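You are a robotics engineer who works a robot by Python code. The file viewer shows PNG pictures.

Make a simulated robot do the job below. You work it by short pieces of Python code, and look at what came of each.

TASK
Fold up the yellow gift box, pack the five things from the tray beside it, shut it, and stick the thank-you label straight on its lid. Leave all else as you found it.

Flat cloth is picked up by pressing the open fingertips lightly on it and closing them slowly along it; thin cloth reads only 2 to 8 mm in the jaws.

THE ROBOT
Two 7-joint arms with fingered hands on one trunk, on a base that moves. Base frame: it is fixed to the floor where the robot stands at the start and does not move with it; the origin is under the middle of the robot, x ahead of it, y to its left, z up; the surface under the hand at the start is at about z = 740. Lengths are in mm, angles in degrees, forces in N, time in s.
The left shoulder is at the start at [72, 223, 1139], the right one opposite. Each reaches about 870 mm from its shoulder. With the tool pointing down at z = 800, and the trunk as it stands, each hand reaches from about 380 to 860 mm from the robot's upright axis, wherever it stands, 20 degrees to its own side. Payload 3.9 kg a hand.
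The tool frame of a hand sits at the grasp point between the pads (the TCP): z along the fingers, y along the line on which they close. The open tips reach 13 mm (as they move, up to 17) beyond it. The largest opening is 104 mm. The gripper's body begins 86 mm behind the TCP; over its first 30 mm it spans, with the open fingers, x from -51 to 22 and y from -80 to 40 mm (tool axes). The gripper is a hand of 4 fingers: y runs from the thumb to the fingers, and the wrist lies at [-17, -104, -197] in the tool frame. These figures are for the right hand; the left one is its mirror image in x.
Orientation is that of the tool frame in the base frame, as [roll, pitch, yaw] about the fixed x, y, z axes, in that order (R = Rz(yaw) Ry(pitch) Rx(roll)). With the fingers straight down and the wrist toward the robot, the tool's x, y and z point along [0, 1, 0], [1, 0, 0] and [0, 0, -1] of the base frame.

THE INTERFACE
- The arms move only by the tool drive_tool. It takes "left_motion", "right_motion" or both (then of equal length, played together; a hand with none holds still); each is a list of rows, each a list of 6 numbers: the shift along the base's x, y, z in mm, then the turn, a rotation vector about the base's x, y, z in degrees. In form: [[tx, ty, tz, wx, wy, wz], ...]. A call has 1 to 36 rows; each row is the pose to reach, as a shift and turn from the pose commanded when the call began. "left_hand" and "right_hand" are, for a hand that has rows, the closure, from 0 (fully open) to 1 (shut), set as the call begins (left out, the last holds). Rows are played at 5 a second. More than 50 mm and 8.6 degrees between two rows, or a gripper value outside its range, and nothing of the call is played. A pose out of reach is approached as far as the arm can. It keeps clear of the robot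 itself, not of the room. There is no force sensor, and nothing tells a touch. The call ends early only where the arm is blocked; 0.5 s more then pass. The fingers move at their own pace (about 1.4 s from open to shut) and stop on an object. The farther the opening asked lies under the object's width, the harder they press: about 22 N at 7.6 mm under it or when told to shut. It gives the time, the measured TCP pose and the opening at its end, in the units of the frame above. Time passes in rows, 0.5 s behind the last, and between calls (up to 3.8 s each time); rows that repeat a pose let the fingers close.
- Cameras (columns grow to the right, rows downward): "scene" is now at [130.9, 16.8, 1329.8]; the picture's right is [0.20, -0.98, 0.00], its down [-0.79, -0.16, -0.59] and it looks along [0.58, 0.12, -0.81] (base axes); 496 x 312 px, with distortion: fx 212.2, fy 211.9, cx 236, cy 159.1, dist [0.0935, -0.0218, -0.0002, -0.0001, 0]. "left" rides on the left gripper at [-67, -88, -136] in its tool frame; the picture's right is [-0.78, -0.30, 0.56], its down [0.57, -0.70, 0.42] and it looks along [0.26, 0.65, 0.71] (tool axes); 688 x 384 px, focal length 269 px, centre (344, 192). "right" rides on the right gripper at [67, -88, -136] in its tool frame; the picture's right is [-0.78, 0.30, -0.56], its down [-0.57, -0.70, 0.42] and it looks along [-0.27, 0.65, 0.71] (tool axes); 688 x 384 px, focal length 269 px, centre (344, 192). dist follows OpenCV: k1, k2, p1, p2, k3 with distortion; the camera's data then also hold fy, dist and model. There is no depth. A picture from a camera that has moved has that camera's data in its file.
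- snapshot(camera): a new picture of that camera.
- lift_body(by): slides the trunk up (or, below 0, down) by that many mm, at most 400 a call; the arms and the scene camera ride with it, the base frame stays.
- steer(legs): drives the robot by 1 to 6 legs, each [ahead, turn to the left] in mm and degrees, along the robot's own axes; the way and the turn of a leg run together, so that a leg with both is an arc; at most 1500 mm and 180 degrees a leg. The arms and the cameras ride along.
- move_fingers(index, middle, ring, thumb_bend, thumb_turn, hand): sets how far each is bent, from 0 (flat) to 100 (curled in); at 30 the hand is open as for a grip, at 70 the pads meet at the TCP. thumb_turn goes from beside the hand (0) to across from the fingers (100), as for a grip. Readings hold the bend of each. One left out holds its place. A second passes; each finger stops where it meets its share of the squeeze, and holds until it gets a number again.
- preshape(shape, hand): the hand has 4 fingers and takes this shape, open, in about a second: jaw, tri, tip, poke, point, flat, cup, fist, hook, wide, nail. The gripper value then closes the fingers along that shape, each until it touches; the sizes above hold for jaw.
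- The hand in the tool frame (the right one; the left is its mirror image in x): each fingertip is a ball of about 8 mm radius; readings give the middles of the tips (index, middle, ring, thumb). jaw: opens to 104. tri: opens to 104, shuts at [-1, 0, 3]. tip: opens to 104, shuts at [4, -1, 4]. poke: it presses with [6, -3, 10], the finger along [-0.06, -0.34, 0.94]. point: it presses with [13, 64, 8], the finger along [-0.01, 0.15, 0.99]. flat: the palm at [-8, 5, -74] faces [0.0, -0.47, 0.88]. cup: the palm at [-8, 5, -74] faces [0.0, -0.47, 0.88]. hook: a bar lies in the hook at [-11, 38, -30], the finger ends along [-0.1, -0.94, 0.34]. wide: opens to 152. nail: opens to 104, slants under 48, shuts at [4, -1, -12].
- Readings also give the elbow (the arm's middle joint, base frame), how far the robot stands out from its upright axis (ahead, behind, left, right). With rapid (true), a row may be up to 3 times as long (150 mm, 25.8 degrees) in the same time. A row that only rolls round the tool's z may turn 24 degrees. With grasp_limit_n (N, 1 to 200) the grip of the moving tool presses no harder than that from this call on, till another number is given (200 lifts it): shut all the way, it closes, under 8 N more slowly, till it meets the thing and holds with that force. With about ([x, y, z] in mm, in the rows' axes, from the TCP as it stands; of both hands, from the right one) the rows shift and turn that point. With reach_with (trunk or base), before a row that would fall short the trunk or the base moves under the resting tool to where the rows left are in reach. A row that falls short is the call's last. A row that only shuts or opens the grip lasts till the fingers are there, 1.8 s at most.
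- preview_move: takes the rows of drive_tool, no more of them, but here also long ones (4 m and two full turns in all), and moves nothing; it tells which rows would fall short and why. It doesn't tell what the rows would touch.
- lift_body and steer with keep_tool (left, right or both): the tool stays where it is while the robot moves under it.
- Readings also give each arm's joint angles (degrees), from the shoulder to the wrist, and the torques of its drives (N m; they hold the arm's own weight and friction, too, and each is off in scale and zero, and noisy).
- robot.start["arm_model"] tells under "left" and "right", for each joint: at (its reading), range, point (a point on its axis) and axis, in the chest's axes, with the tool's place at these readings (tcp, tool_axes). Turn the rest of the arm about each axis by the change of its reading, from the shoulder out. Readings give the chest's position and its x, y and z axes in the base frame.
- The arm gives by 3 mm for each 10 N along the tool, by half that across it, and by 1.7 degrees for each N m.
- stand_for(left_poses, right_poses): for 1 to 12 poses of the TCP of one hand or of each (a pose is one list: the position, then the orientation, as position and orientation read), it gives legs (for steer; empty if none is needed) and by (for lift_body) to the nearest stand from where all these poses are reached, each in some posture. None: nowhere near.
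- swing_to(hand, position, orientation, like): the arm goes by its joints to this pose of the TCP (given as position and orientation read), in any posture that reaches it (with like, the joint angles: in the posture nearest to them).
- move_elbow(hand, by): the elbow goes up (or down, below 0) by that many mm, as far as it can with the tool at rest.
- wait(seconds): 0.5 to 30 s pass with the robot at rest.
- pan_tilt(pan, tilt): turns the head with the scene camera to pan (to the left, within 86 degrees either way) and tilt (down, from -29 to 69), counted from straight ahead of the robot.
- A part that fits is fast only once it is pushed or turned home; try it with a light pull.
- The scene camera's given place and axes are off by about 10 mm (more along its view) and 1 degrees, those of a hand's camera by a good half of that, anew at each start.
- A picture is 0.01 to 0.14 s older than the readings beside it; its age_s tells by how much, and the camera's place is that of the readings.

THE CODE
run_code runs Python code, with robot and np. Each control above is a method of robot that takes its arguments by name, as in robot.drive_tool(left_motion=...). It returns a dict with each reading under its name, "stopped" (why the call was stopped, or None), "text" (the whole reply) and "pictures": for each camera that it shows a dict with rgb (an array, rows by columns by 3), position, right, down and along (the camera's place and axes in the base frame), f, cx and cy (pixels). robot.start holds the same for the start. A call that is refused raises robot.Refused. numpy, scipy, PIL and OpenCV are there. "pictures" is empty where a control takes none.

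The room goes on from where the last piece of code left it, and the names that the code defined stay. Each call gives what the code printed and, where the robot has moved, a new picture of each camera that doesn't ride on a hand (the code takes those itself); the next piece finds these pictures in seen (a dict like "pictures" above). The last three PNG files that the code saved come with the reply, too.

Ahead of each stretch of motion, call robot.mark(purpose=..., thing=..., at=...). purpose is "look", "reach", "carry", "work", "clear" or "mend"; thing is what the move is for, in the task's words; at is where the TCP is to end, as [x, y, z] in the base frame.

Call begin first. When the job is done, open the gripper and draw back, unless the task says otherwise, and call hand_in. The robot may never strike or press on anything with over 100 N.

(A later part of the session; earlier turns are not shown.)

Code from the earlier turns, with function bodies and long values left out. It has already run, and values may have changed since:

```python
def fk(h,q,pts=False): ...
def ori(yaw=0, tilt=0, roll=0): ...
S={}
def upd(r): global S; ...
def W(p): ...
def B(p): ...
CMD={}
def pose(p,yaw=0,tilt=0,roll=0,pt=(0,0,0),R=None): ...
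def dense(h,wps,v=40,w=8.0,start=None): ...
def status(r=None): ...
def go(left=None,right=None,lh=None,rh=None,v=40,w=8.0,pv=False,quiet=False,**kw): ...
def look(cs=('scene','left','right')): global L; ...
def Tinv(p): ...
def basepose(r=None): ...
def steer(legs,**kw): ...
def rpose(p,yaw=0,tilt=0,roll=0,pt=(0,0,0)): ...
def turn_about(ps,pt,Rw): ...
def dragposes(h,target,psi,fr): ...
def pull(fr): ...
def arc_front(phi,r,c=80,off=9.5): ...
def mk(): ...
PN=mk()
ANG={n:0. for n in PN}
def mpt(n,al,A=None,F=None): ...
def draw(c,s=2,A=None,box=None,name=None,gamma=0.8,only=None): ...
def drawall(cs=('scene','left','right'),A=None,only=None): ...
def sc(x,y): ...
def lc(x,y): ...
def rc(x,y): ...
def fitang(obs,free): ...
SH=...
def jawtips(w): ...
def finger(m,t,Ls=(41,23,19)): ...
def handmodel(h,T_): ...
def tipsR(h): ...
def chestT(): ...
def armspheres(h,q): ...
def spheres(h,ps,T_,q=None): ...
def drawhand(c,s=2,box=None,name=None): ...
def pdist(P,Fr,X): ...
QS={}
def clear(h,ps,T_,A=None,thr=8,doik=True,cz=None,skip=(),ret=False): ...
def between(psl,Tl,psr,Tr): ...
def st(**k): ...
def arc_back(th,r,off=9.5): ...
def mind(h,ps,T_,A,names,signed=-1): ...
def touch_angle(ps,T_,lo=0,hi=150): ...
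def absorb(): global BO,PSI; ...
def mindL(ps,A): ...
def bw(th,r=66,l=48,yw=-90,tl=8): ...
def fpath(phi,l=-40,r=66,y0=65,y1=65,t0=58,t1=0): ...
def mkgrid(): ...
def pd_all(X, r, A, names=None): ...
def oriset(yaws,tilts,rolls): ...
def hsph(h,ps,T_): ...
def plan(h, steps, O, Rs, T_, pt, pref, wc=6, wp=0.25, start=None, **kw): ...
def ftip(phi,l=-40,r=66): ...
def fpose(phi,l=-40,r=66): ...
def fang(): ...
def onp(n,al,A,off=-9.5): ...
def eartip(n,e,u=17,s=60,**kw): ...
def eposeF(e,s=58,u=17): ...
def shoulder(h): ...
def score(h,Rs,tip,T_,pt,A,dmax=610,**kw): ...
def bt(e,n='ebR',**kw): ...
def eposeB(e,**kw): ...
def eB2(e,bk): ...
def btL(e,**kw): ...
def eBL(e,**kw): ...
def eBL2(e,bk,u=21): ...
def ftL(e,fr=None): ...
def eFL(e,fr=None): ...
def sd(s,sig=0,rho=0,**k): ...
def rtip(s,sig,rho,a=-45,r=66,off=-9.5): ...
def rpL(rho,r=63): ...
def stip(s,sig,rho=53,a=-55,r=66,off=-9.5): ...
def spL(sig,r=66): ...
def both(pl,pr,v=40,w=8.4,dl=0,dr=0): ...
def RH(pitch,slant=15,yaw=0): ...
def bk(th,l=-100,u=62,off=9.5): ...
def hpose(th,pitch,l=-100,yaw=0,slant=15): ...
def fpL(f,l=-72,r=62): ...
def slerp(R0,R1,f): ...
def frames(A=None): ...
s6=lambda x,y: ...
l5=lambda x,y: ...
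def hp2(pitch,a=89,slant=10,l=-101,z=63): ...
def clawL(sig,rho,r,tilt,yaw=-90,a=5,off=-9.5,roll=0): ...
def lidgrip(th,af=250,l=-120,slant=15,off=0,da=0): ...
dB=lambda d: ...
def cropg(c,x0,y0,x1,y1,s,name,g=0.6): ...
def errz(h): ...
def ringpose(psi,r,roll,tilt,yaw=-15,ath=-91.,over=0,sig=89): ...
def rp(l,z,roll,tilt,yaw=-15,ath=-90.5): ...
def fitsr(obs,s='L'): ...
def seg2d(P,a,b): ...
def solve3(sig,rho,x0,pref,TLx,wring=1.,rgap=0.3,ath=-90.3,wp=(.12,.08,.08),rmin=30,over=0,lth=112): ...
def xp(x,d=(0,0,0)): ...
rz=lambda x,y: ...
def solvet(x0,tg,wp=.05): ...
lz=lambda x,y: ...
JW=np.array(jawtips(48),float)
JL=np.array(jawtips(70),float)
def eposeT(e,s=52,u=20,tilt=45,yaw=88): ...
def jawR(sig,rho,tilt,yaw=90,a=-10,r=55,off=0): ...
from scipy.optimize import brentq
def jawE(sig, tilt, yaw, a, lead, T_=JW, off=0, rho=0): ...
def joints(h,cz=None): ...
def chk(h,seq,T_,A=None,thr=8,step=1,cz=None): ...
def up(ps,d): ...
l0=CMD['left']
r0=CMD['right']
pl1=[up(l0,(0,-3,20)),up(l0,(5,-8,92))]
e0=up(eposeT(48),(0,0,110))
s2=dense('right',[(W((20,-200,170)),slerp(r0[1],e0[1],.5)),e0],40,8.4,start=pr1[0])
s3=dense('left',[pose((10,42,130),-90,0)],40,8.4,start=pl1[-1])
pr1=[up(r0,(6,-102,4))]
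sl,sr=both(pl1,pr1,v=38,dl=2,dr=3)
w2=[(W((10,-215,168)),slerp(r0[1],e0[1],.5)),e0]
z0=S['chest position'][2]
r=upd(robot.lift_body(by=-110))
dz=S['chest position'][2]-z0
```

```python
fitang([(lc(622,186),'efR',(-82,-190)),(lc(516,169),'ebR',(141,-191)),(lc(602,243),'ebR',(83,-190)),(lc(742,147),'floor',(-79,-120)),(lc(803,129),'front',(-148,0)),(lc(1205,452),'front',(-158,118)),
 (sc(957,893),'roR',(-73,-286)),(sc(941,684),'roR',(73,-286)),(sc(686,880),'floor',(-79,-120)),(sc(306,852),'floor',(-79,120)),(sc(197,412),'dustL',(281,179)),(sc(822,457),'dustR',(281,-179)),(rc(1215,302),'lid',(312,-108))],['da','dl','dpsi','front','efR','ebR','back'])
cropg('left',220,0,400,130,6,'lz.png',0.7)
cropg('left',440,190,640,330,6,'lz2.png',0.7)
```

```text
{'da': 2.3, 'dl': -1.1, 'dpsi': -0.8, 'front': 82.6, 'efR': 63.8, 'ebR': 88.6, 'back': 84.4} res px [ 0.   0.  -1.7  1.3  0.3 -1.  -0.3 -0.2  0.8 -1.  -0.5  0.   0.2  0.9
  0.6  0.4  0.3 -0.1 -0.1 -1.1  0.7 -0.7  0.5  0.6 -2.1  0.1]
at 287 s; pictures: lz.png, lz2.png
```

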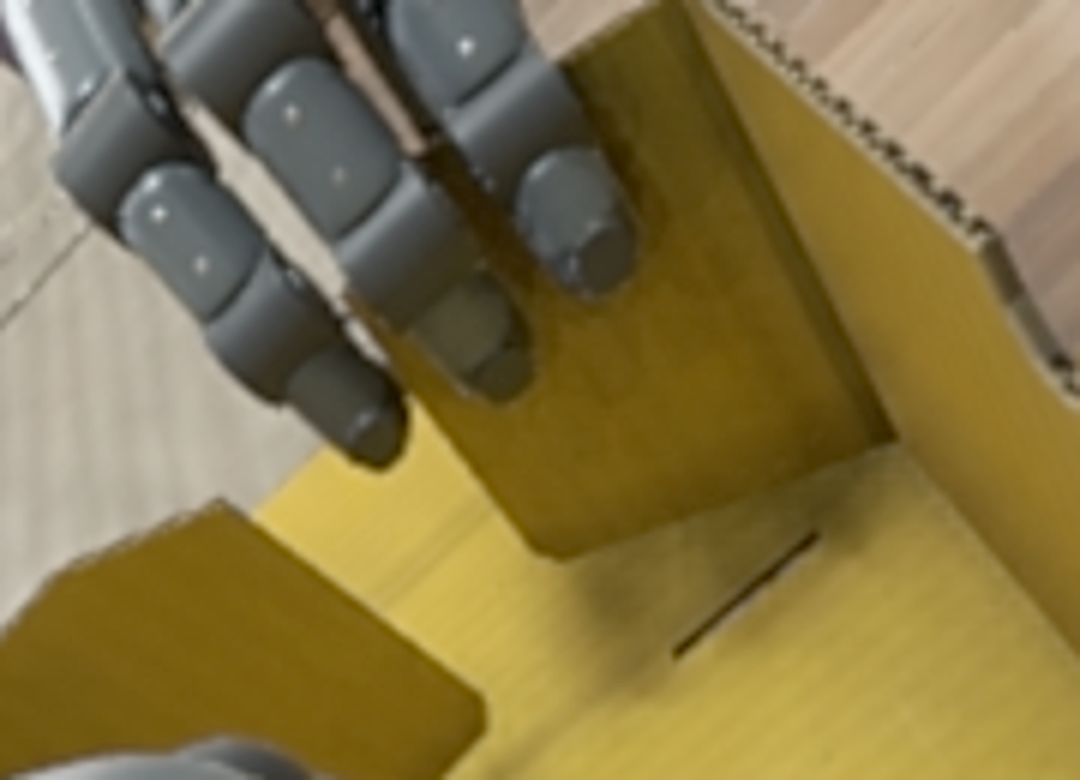

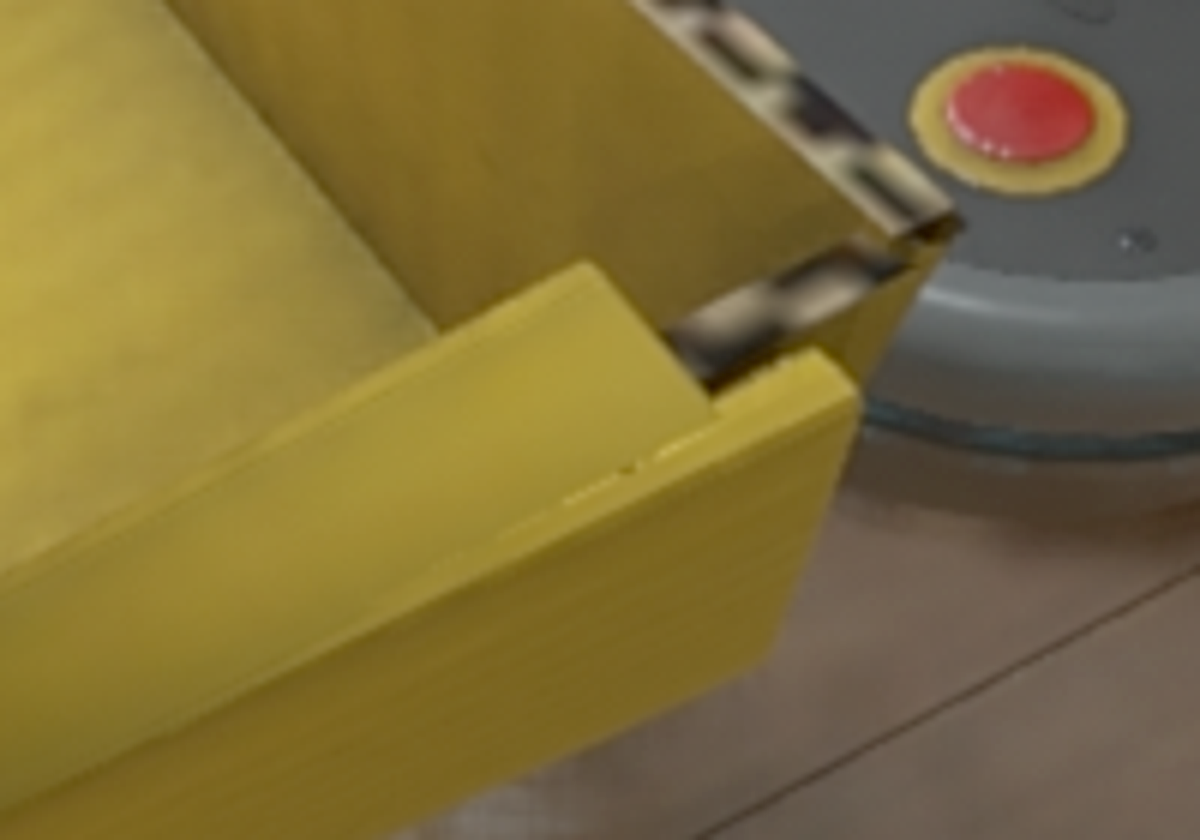

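```python
absorb()
holdL=pose((8,43,3),-90,0)
stroke=[eposeT(e,u=24) for e in(62,80,100,120,138,150,156)]
backp=[eposeT(e,u=24) for e in(135,110,85,62)]
sl,sr=both([holdL],stroke,v=20,dr=2)
for ps,e in zip(stroke,(62,80,100,120,138,150,156)): print(e,clear('right',ps,JW,st(efR=e),thr=8,doik=False),between(holdL,JL,ps,JW))
robot.mark(purpose='work',thing='right front ear of the gift box',at=[float(x) for x in stroke[-1][0]])
go(left=sl,right=sr,v=50,w=8.55)
look(); drawall(('left',),st(efR=156))
```

```text
box T [307.3 439.  739. ] -4.2
62 efR-thumbT:0 hands indexP/middleT:88
80 efR-thumbT:-0 hands indexP/middleT:73
100 efR-thumbT:-0 hands indexP/middleT:57
120 efR-thumbT:0 hands indexP/middleT:41
138 efR-thumbT:-0 hands indexP/ringT:29
150 efR-thumbT:0 efR-thumbP:8 hands indexP/ringT:23
156 efR-thumbT:-0 efR-thumbP:6 hands indexP/ringT:21
t 289.9 rows 9 chest z 1218.3
 left B=[ 7.4 41.4 15.3] err=[-0.6 -1.6 12.3] rot=[-0.7 -0.   0.3] w=68.7 jaw bend=[44.0, 45.0, 43.0, 44.0, 98.0]
   q=[39.5, 62.0, -68.0, 103.3, 100.0, -45.3, -63.3] tq=[3.74, 6.67, 0.4, -0.56, -1.11, -0.23, -0.54]
   tipsB=[[-3.4, 0.5, 11.0], [18.5, 0.4, 11.9], [40.7, -1.9, 16.4], [5.9, 86.4, 13.3]]
 right B=[-50.9 -52.2  51.3] err=[ 1.3  1.5 -2.1] rot=[ 0.2 -0.3  0.1] w=47.6 jaw bend=[52.0, 52.0, 51.0, 52.0, 100.0]
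   q=[-2.0, 20.7, -30.4, 102.5, 96.9, -52.0, -84.0] tq=[7.7, -1.67, 1.56, 7.6, 0.94, 0.15, -0.07]
   tipsB=[[-60.2, -27.2, 70.1], [-38.6, -27.7, 70.8], [-18.7, -29.8, 73.6], [-52.1, -73.0, 25.1]]
at 290 s; pictures: scene, scene.png, right.png, left.png
```

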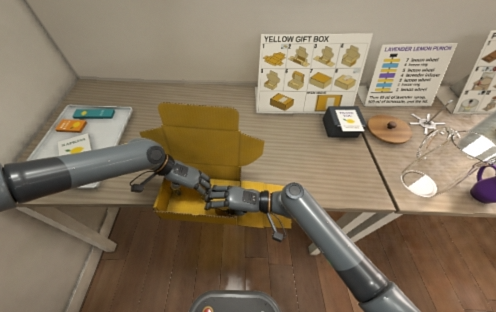

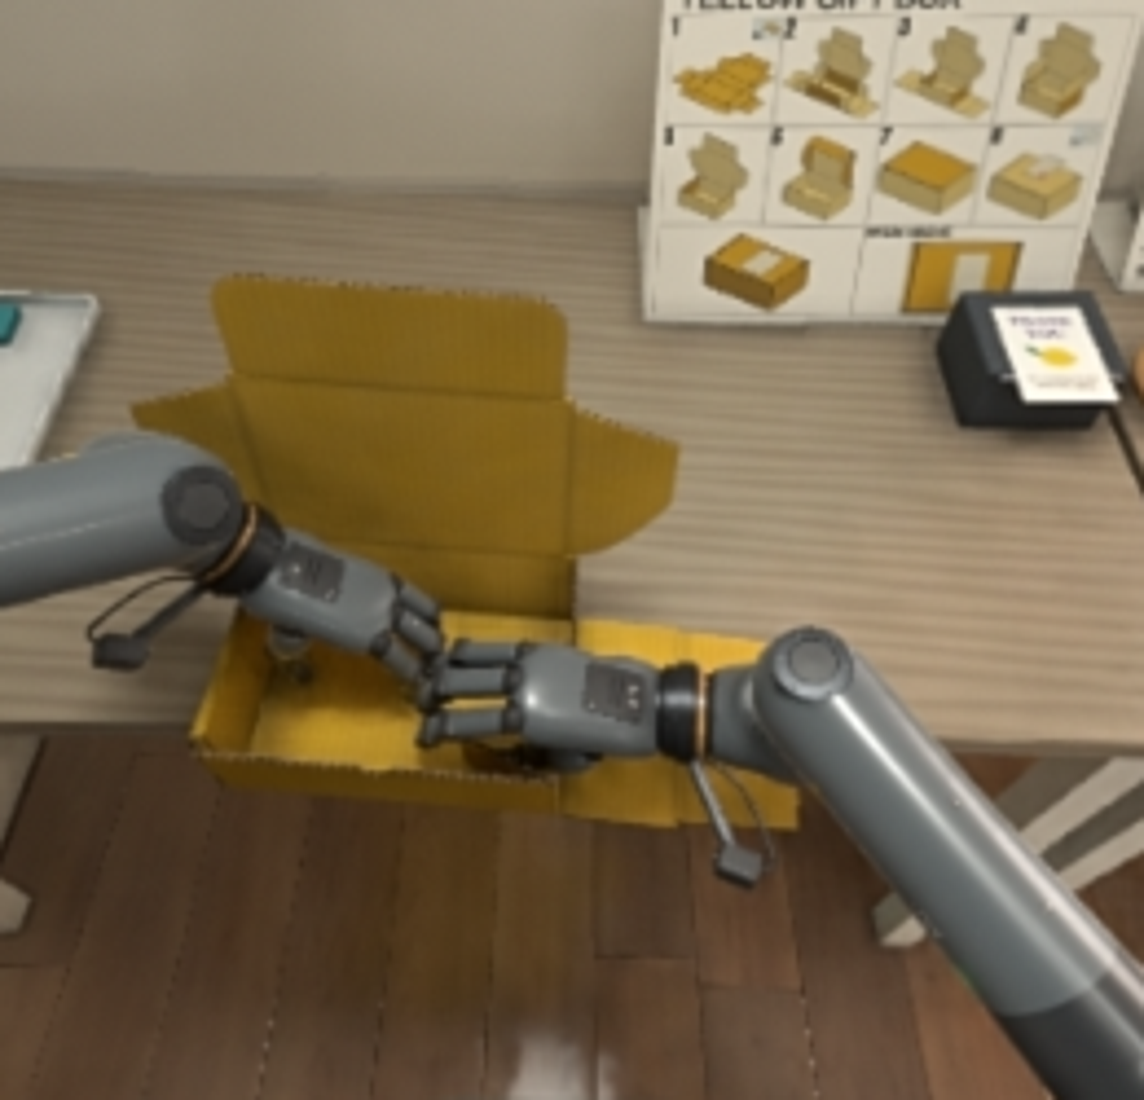

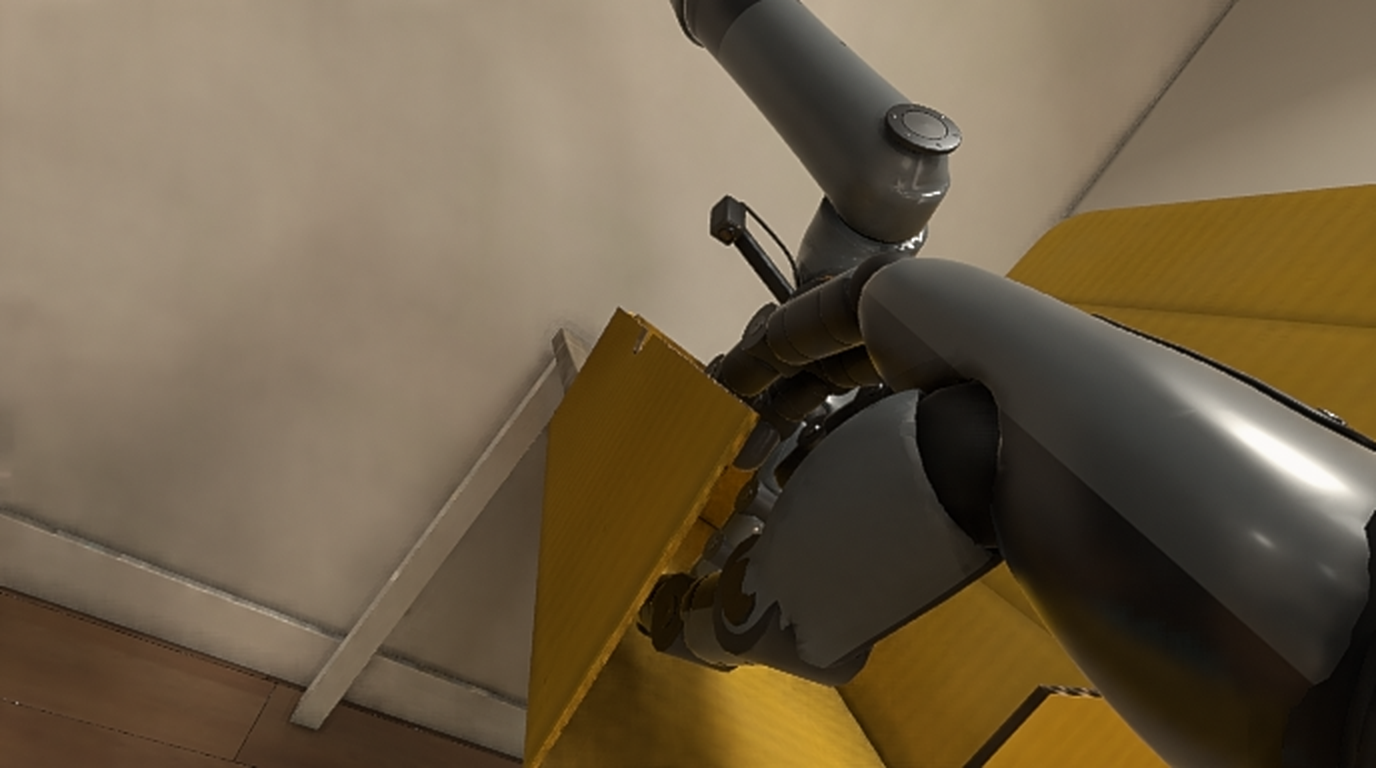

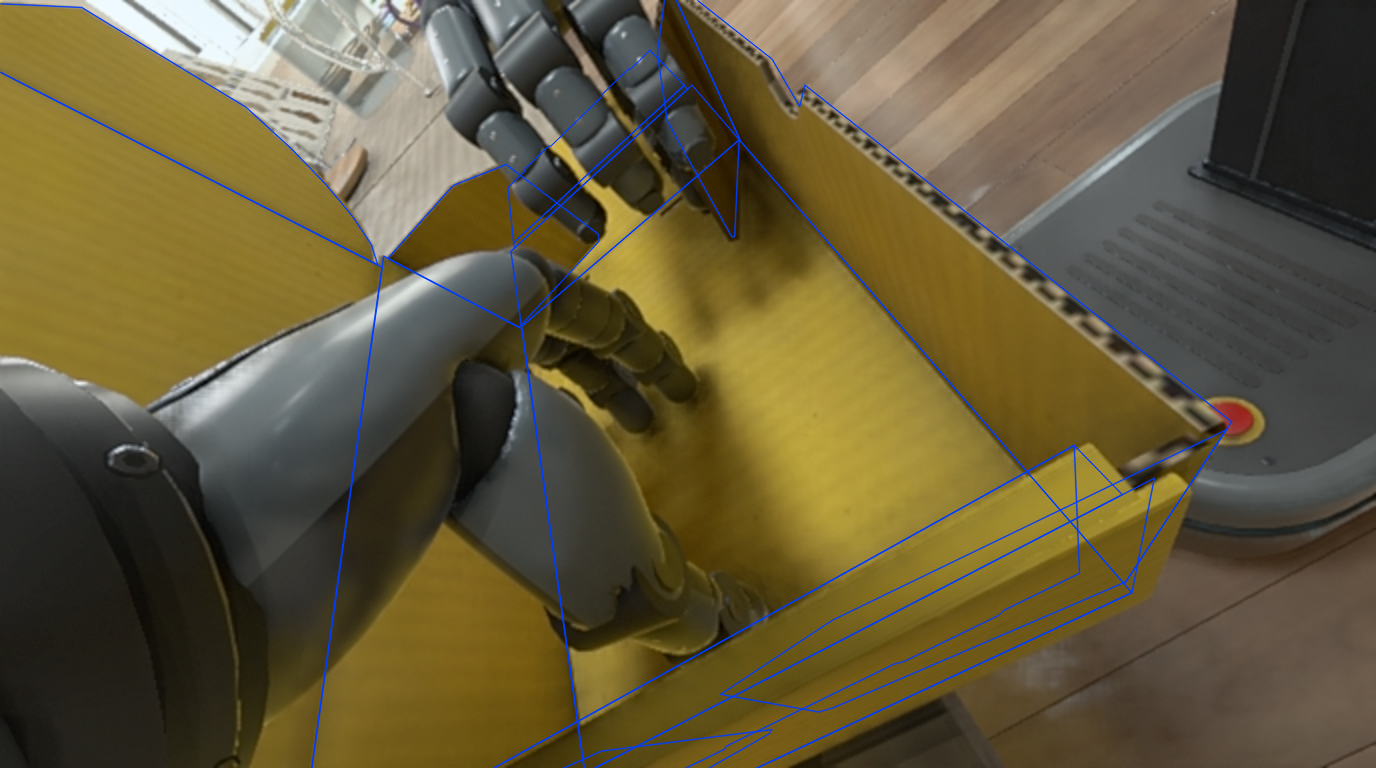

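```python
ANG.update(efR=88.)
KS=[(0,50,80,-58,50),(15,52,80,-58,50),(30,54,82,-58,51),(45,55,84,-50,52),(60,55,86,-38,52),(75,54,88,-24,52)]
lift=[jawE(*k) for k in KS]
print([B(p[0]).round().tolist() for p in lift])
w=[eposeT(135,u=34),eposeT(112,u=50),eposeT(85,u=60),eposeT(62,u=62),pose((-54,-215,72),86,46),pose((-58,-292,38),83,48),pose((-60,-336,-15),80,50),pose((-60,-336,-62),80,50),pose((-59,-316,-86),80,50),up(lift[0],(0,0,-12))]
seq=dense('right',w,38,8.4); print(len(seq)); chk('right',seq[3:],JW,thr=11)
go(right=w,pv=True)
```

```text
[[-58.0, -285.0, -73.0], [-58.0, -290.0, -25.0], [-58.0, -278.0, 25.0], [-50.0, -256.0, 64.0], [-38.0, -224.0, 93.0], [-24.0, -189.0, 111.0]]
16
  right 12 [ -58. -285.  -85.] roR-indexP:11
16 rows: every row is in reach
right fingertips at the last pose, as now bent (base frame): [[252.0, 147.0, 673.0], [271.0, 139.0, 673.0], [290.0, 129.0, 676.0], [245.0, 105.0, 625.0]]
at 290 s; pictures: scene
```

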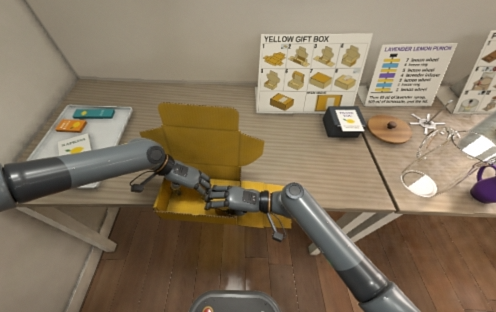

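```python
robot.mark(purpose='reach',thing='right side wall of the gift box',at=[float(x) for x in w[-1][0]])
go(right=w,v=38,w=8.4)
look(); drawall()
```

```text
t 293.6 rows 16 chest z 1217.8
 left B=[ 7.4 41.1 15.4] err=[-0.6 -1.9 12.4] rot=[-0.6 -0.   0.3] w=68.6 jaw bend=[44.0, 45.0, 43.0, 44.0, 99.0]
   q=[39.6, 62.1, -68.0, 103.4, 99.8, -45.2, -63.1] tq=[3.45, 6.66, 0.78, -0.81, -0.87, -0.26, -0.55]
   tipsB=[[-2.7, 0.2, 11.7], [18.5, 0.1, 11.9], [40.6, -2.2, 16.5], [6.1, 86.8, 11.5]]
 right B=[ -57.  -283.2  -86.8] err=[ 1.   1.4 -1.9] rot=[ 0.  -0.3 -0.2] w=47.4 jaw bend=[52.0, 52.0, 51.0, 52.0, 100.0]
   q=[-2.6, 22.5, -5.4, 61.1, 117.0, -83.0, -121.0] tq=[6.66, 4.48, 2.1, 5.11, 1.12, -0.4, -0.04]
   tipsB=[[-62.8, -258.8, -65.9], [-41.6, -262.4, -65.3], [-22.2, -267.6, -62.6], [-59.4, -301.1, -113.7]]
at 294 s; pictures: scene, scene.png, left.png, right.png
```

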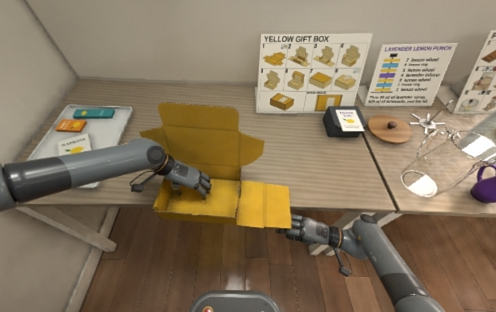

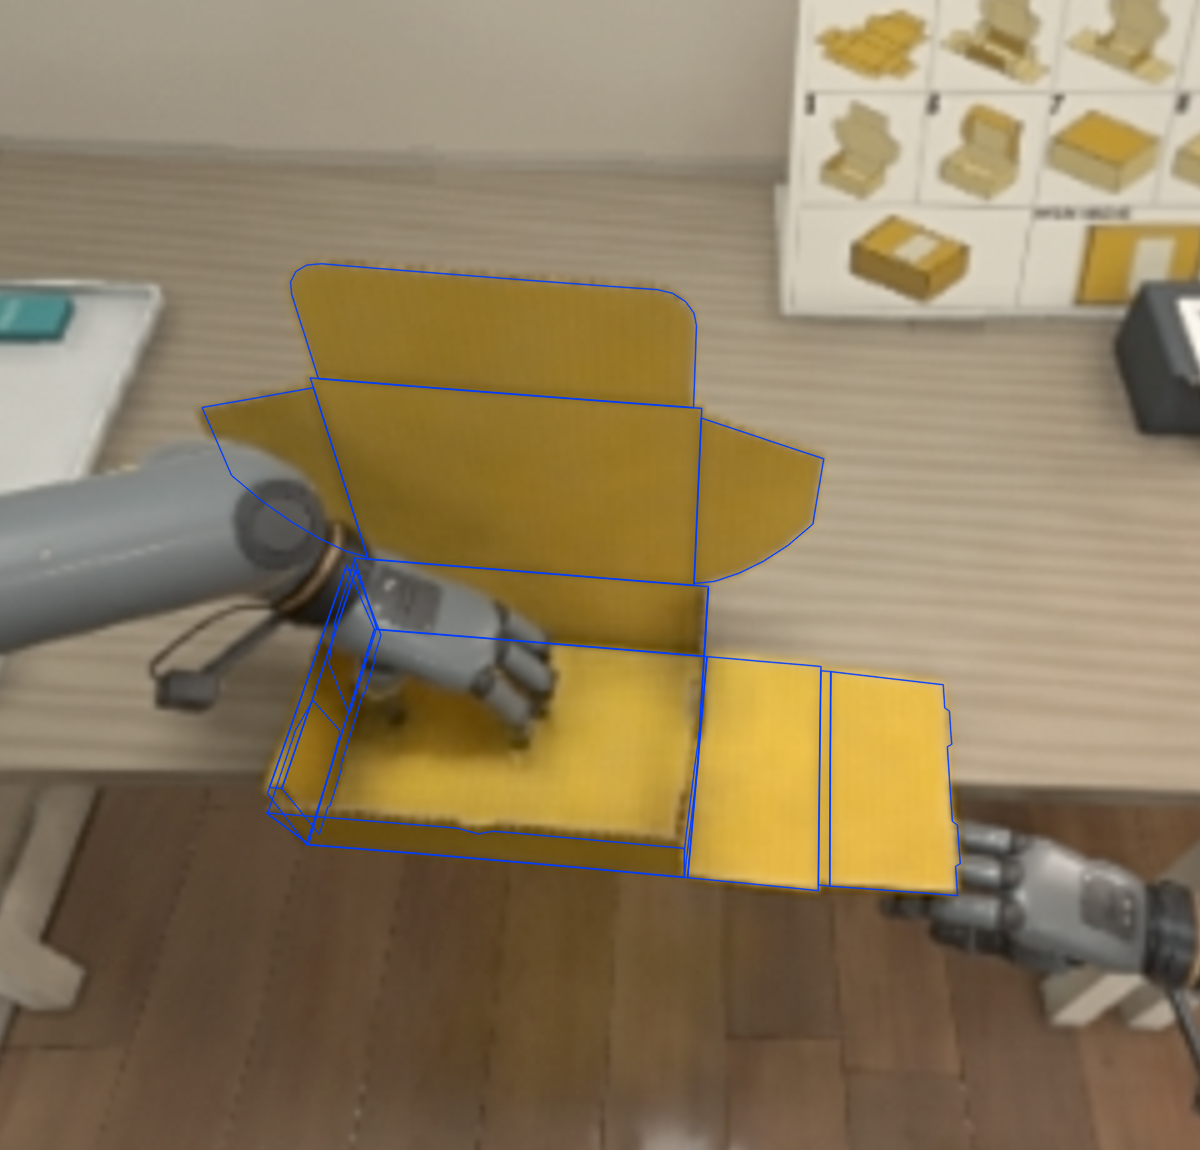

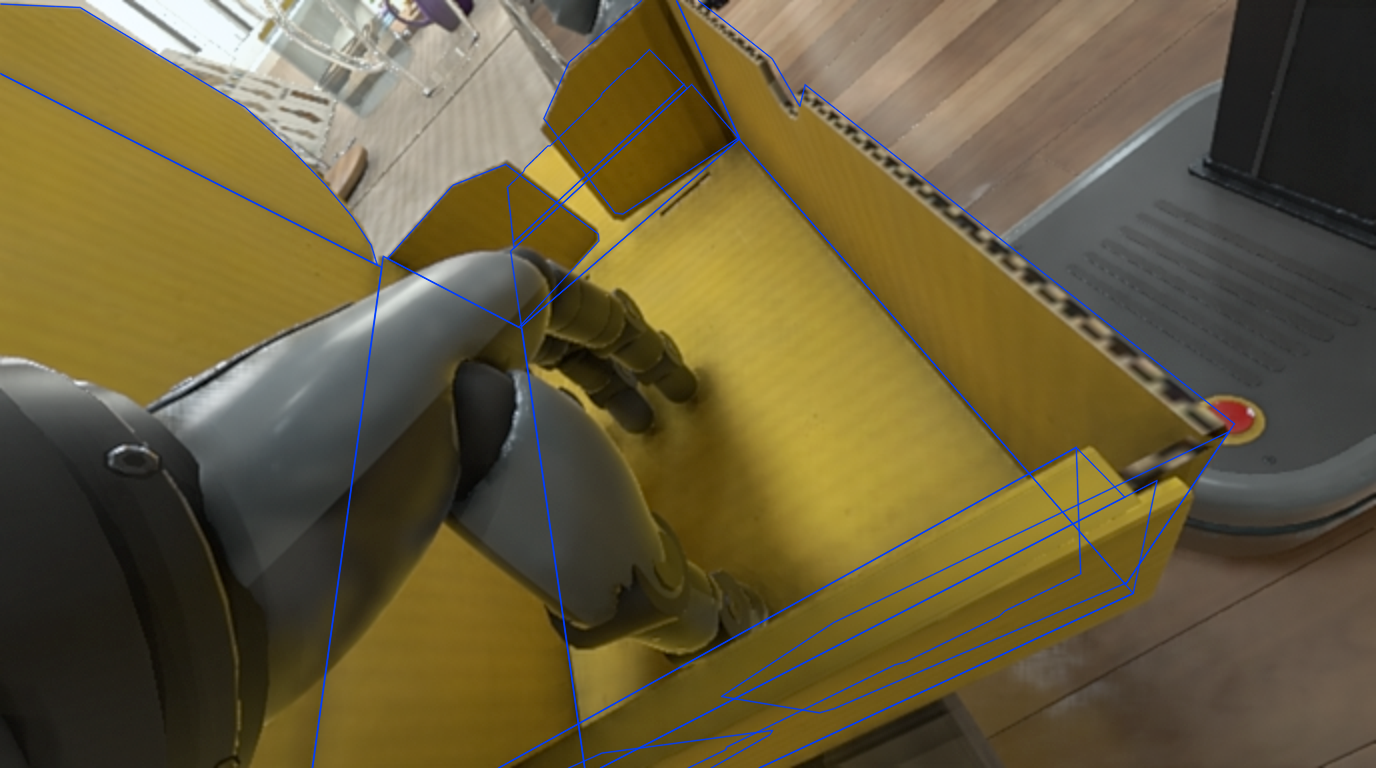

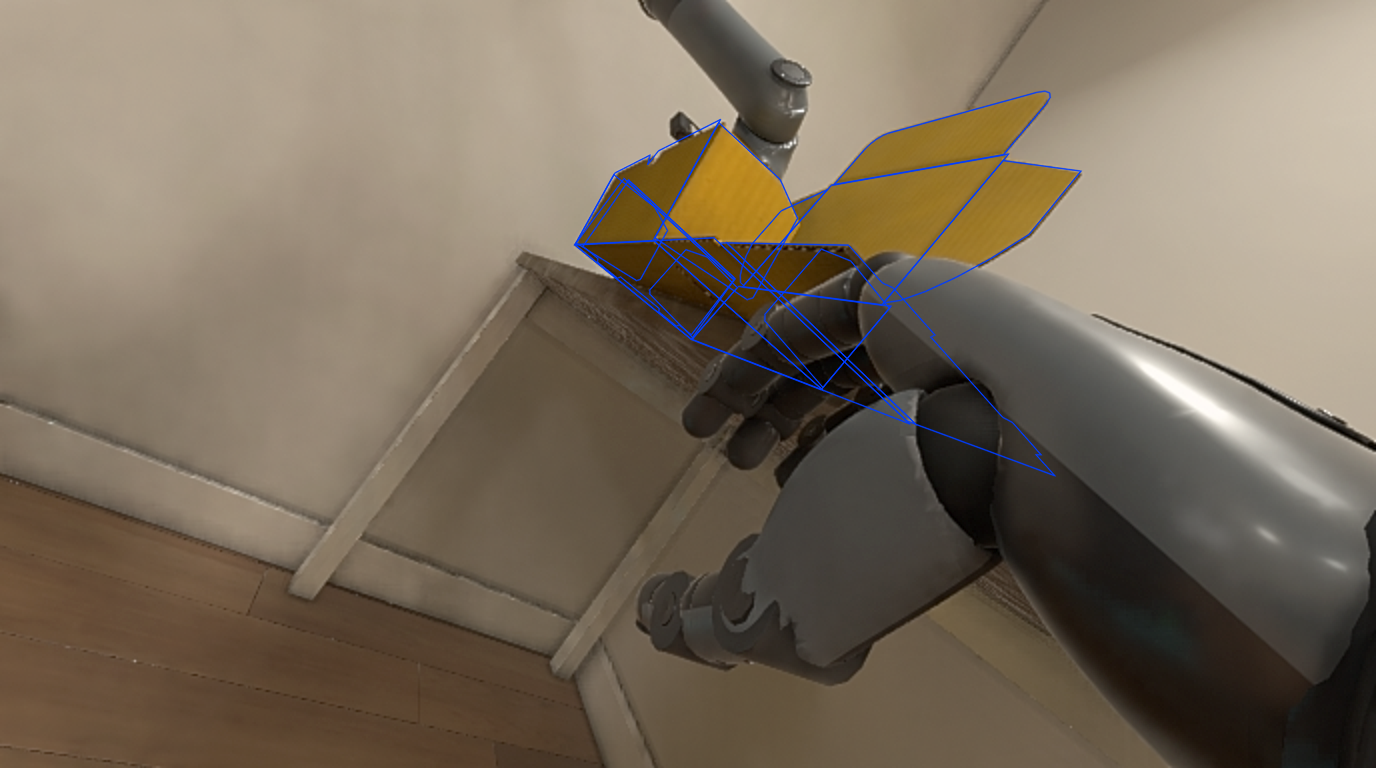

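```python
ANG.update(efR=89.)
KS=[(0,50,80,-58,45),(15,52,80,-58,46),(30,54,82,-58,48),(45,55,84,-50,51),(60,55,86,-38,54),(75,54,88,-24,55)]
lift=[jawE(*k) for k in KS]+[jawR(88,0,53,90,-12,58),jawR(88,15,51,90,-10,58),jawR(88,30,48,90,-10,57),jawR(88,45,44,90,-10,55)]
print([B(p[0]).round().tolist() for p in lift])
lw=[(p,R,v) for (p,R),v in zip(lift,[15,18,26,26,26,26,20,12,12,12])]
robot.mark(purpose='work',thing='right side wall of the gift box',at=[float(x) for x in lift[-1][0]])
go(right=lw,v=26,w=8.4)
ANG.update(sd('R',87,45))
look(); drawall()
```

```text
[[-58.0, -280.0, -75.0], [-58.0, -286.0, -26.0], [-58.0, -277.0, 22.0], [-50.0, -255.0, 63.0], [-38.0, -225.0, 95.0], [-24.0, -190.0, 114.0], [-12.0, -158.0, 121.0], [-10.0, -143.0, 125.0], [-10.0, -128.0, 123.0], [-10.0, -117.0, 117.0]]
t 298.1 rows 20 chest z 1218.1
 left B=[ 7.4 41.  15.4] err=[-0.6 -2.  12.4] rot=[-0.6 -0.   0.2] w=68.5 jaw bend=[44.0, 45.0, 43.0, 44.0, 99.0]
   q=[39.6, 62.1, -68.0, 103.4, 99.9, -45.2, -63.2] tq=[3.32, 6.04, 0.59, -0.64, -0.81, -0.23, -0.55]
   tipsB=[[-3.3, -0.6, 10.4], [18.5, 0.0, 11.9], [40.6, -2.4, 16.5], [6.2, 86.7, 11.5]]
 right B=[  -8.  -116.1  114.7] err=[ 2.   0.5 -2.2] rot=[ 0.4 -0.1 -0. ] w=47.3 jaw bend=[52.0, 52.0, 51.0, 52.0, 100.0]
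   q=[2.1, 29.6, -22.4, 108.4, 103.5, -58.5, -75.9] tq=[8.99, 0.05, 2.89, 6.94, 0.78, 0.59, -0.13]
   tipsB=[[-18.1, -91.2, 133.2], [2.9, -91.1, 134.0], [23.5, -92.3, 136.6], [-7.4, -136.8, 89.7]]
at 298 s; pictures: scene, scene.png, left.png, right.png
```

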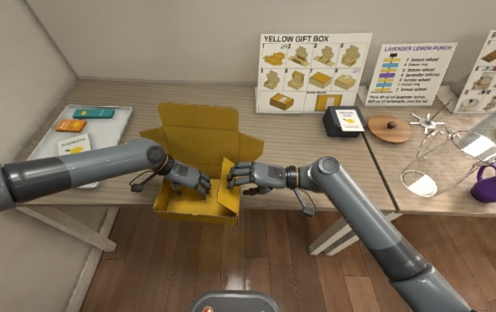

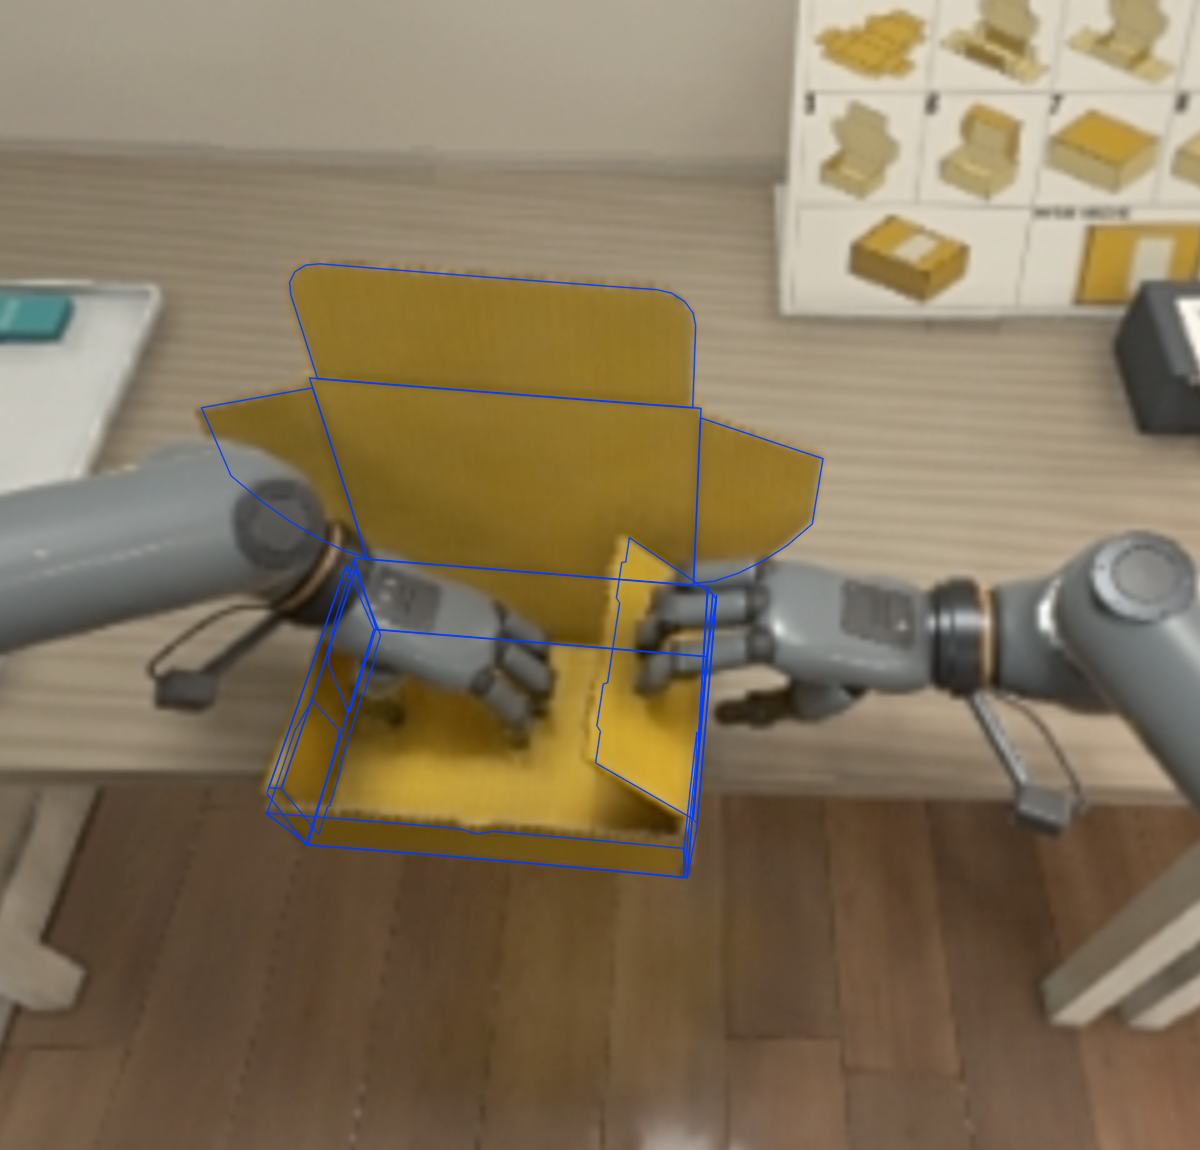

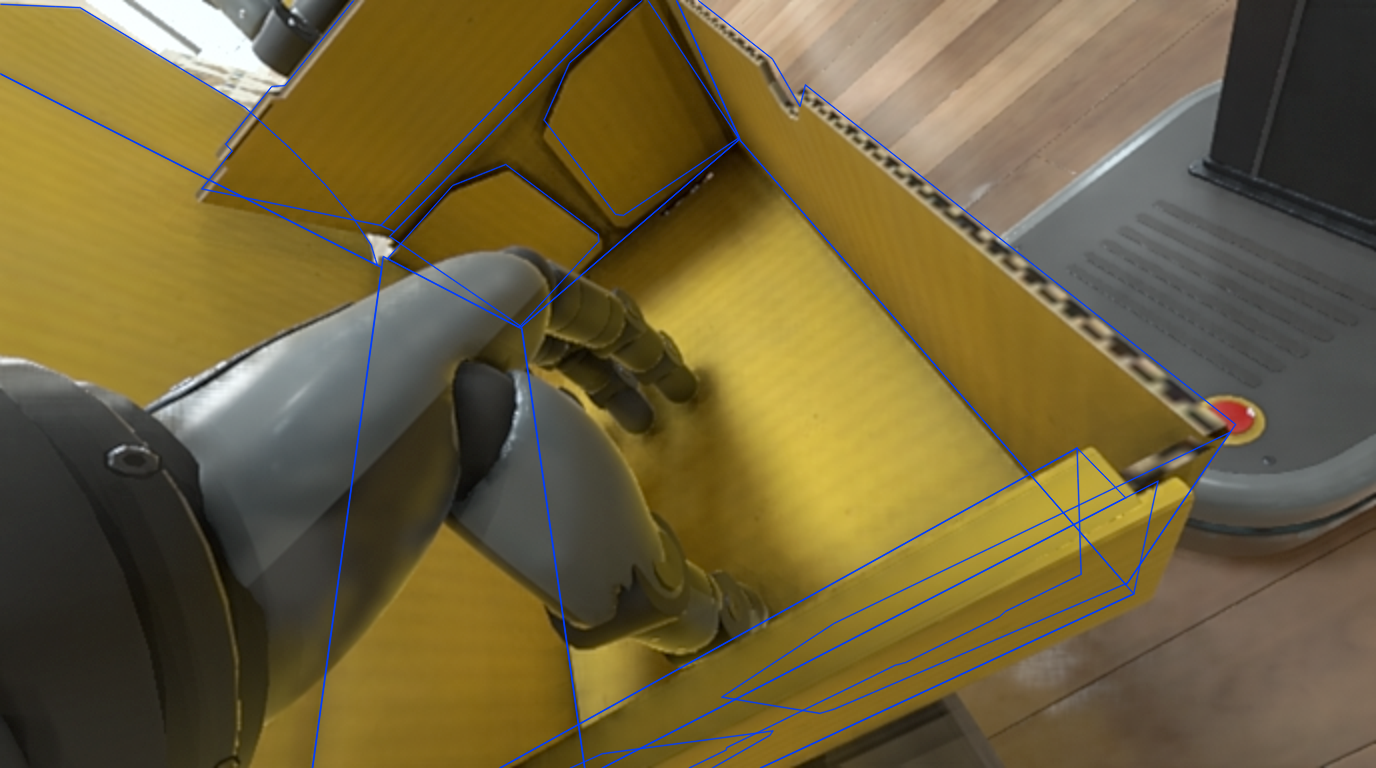

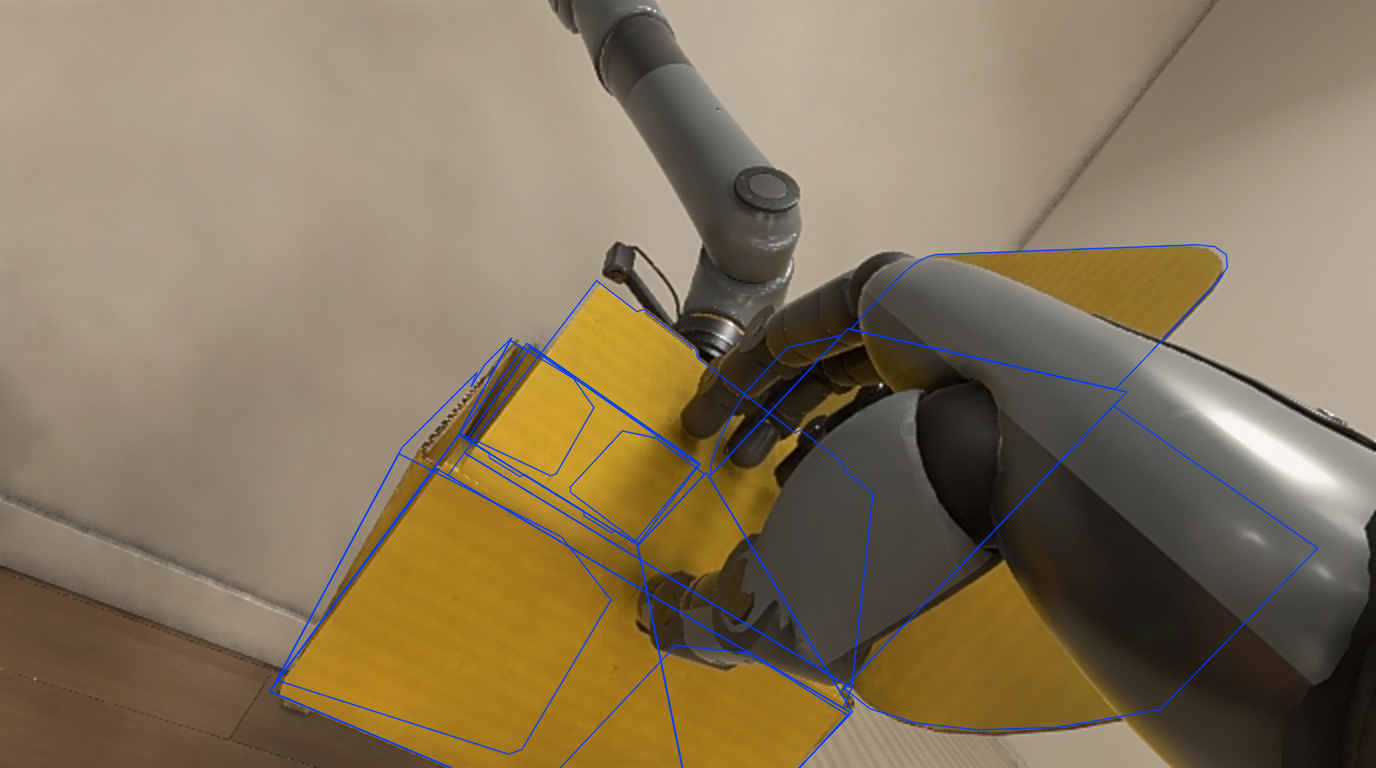

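```python
cropg('left',170,0,390,150,5.5,'lz.png',0.55)
cropg('right',190,150,320,280,7,'rz.png',0.8)
fitang([(lc(620,227),'efR',(-82,-190)),(lc(543,134),'efR',(-141,-191)),(lc(507,166),'ebR',(141,-191)),(lc(601,242),'ebR',(83,-190)),(lc(740,146),'floor',(-79,-120)),(rc(419,456),'front',(-158,-118)),(lc(799,112),'front',(-148,0)),
 (lc(199,200),'roR',(73,-286)),(rc(598,284),'roR',(-73,-286)),(rc(430,472),'sideR',(-79,-201)),(rc(277,692),'sideR',(-79,-121)),(rc(851,706),'sideR',(79,-201)),(sc(588,757),'roR',(-73,-286)),(sc(618,537),'roR',(73,-286)),(sc(686,878),'floor',(-79,-120)),(sc(306,847),'floor',(-79,120))],['da','dl','dpsi','front','efR','ebR','sideR','roR'])
print(ANG['brR'])
drawall(('right',))
```

```text
{'da': -1.4, 'dl': 2.5, 'dpsi': 1.2, 'front': 84.9, 'efR': 90.7, 'ebR': 89.2, 'sideR': 86.0, 'roR': 24.8} res px [ 1.  -0.7  0.1  0.2 -1.4  1.6 -1.6 -0.6 -1.2 -2.4 -0.4 -1.1 -1.7 -1.1
  1.6 -1.6 -1.9 -0.4  4.6 -0.2  0.  -2.  -1.5  0.6  1.2  1.2  0.9  0.2
 -0.1 -0.5 -0.7  0.7]
22.5
at 298 s; pictures: lz.png, rz.png, right.png
```

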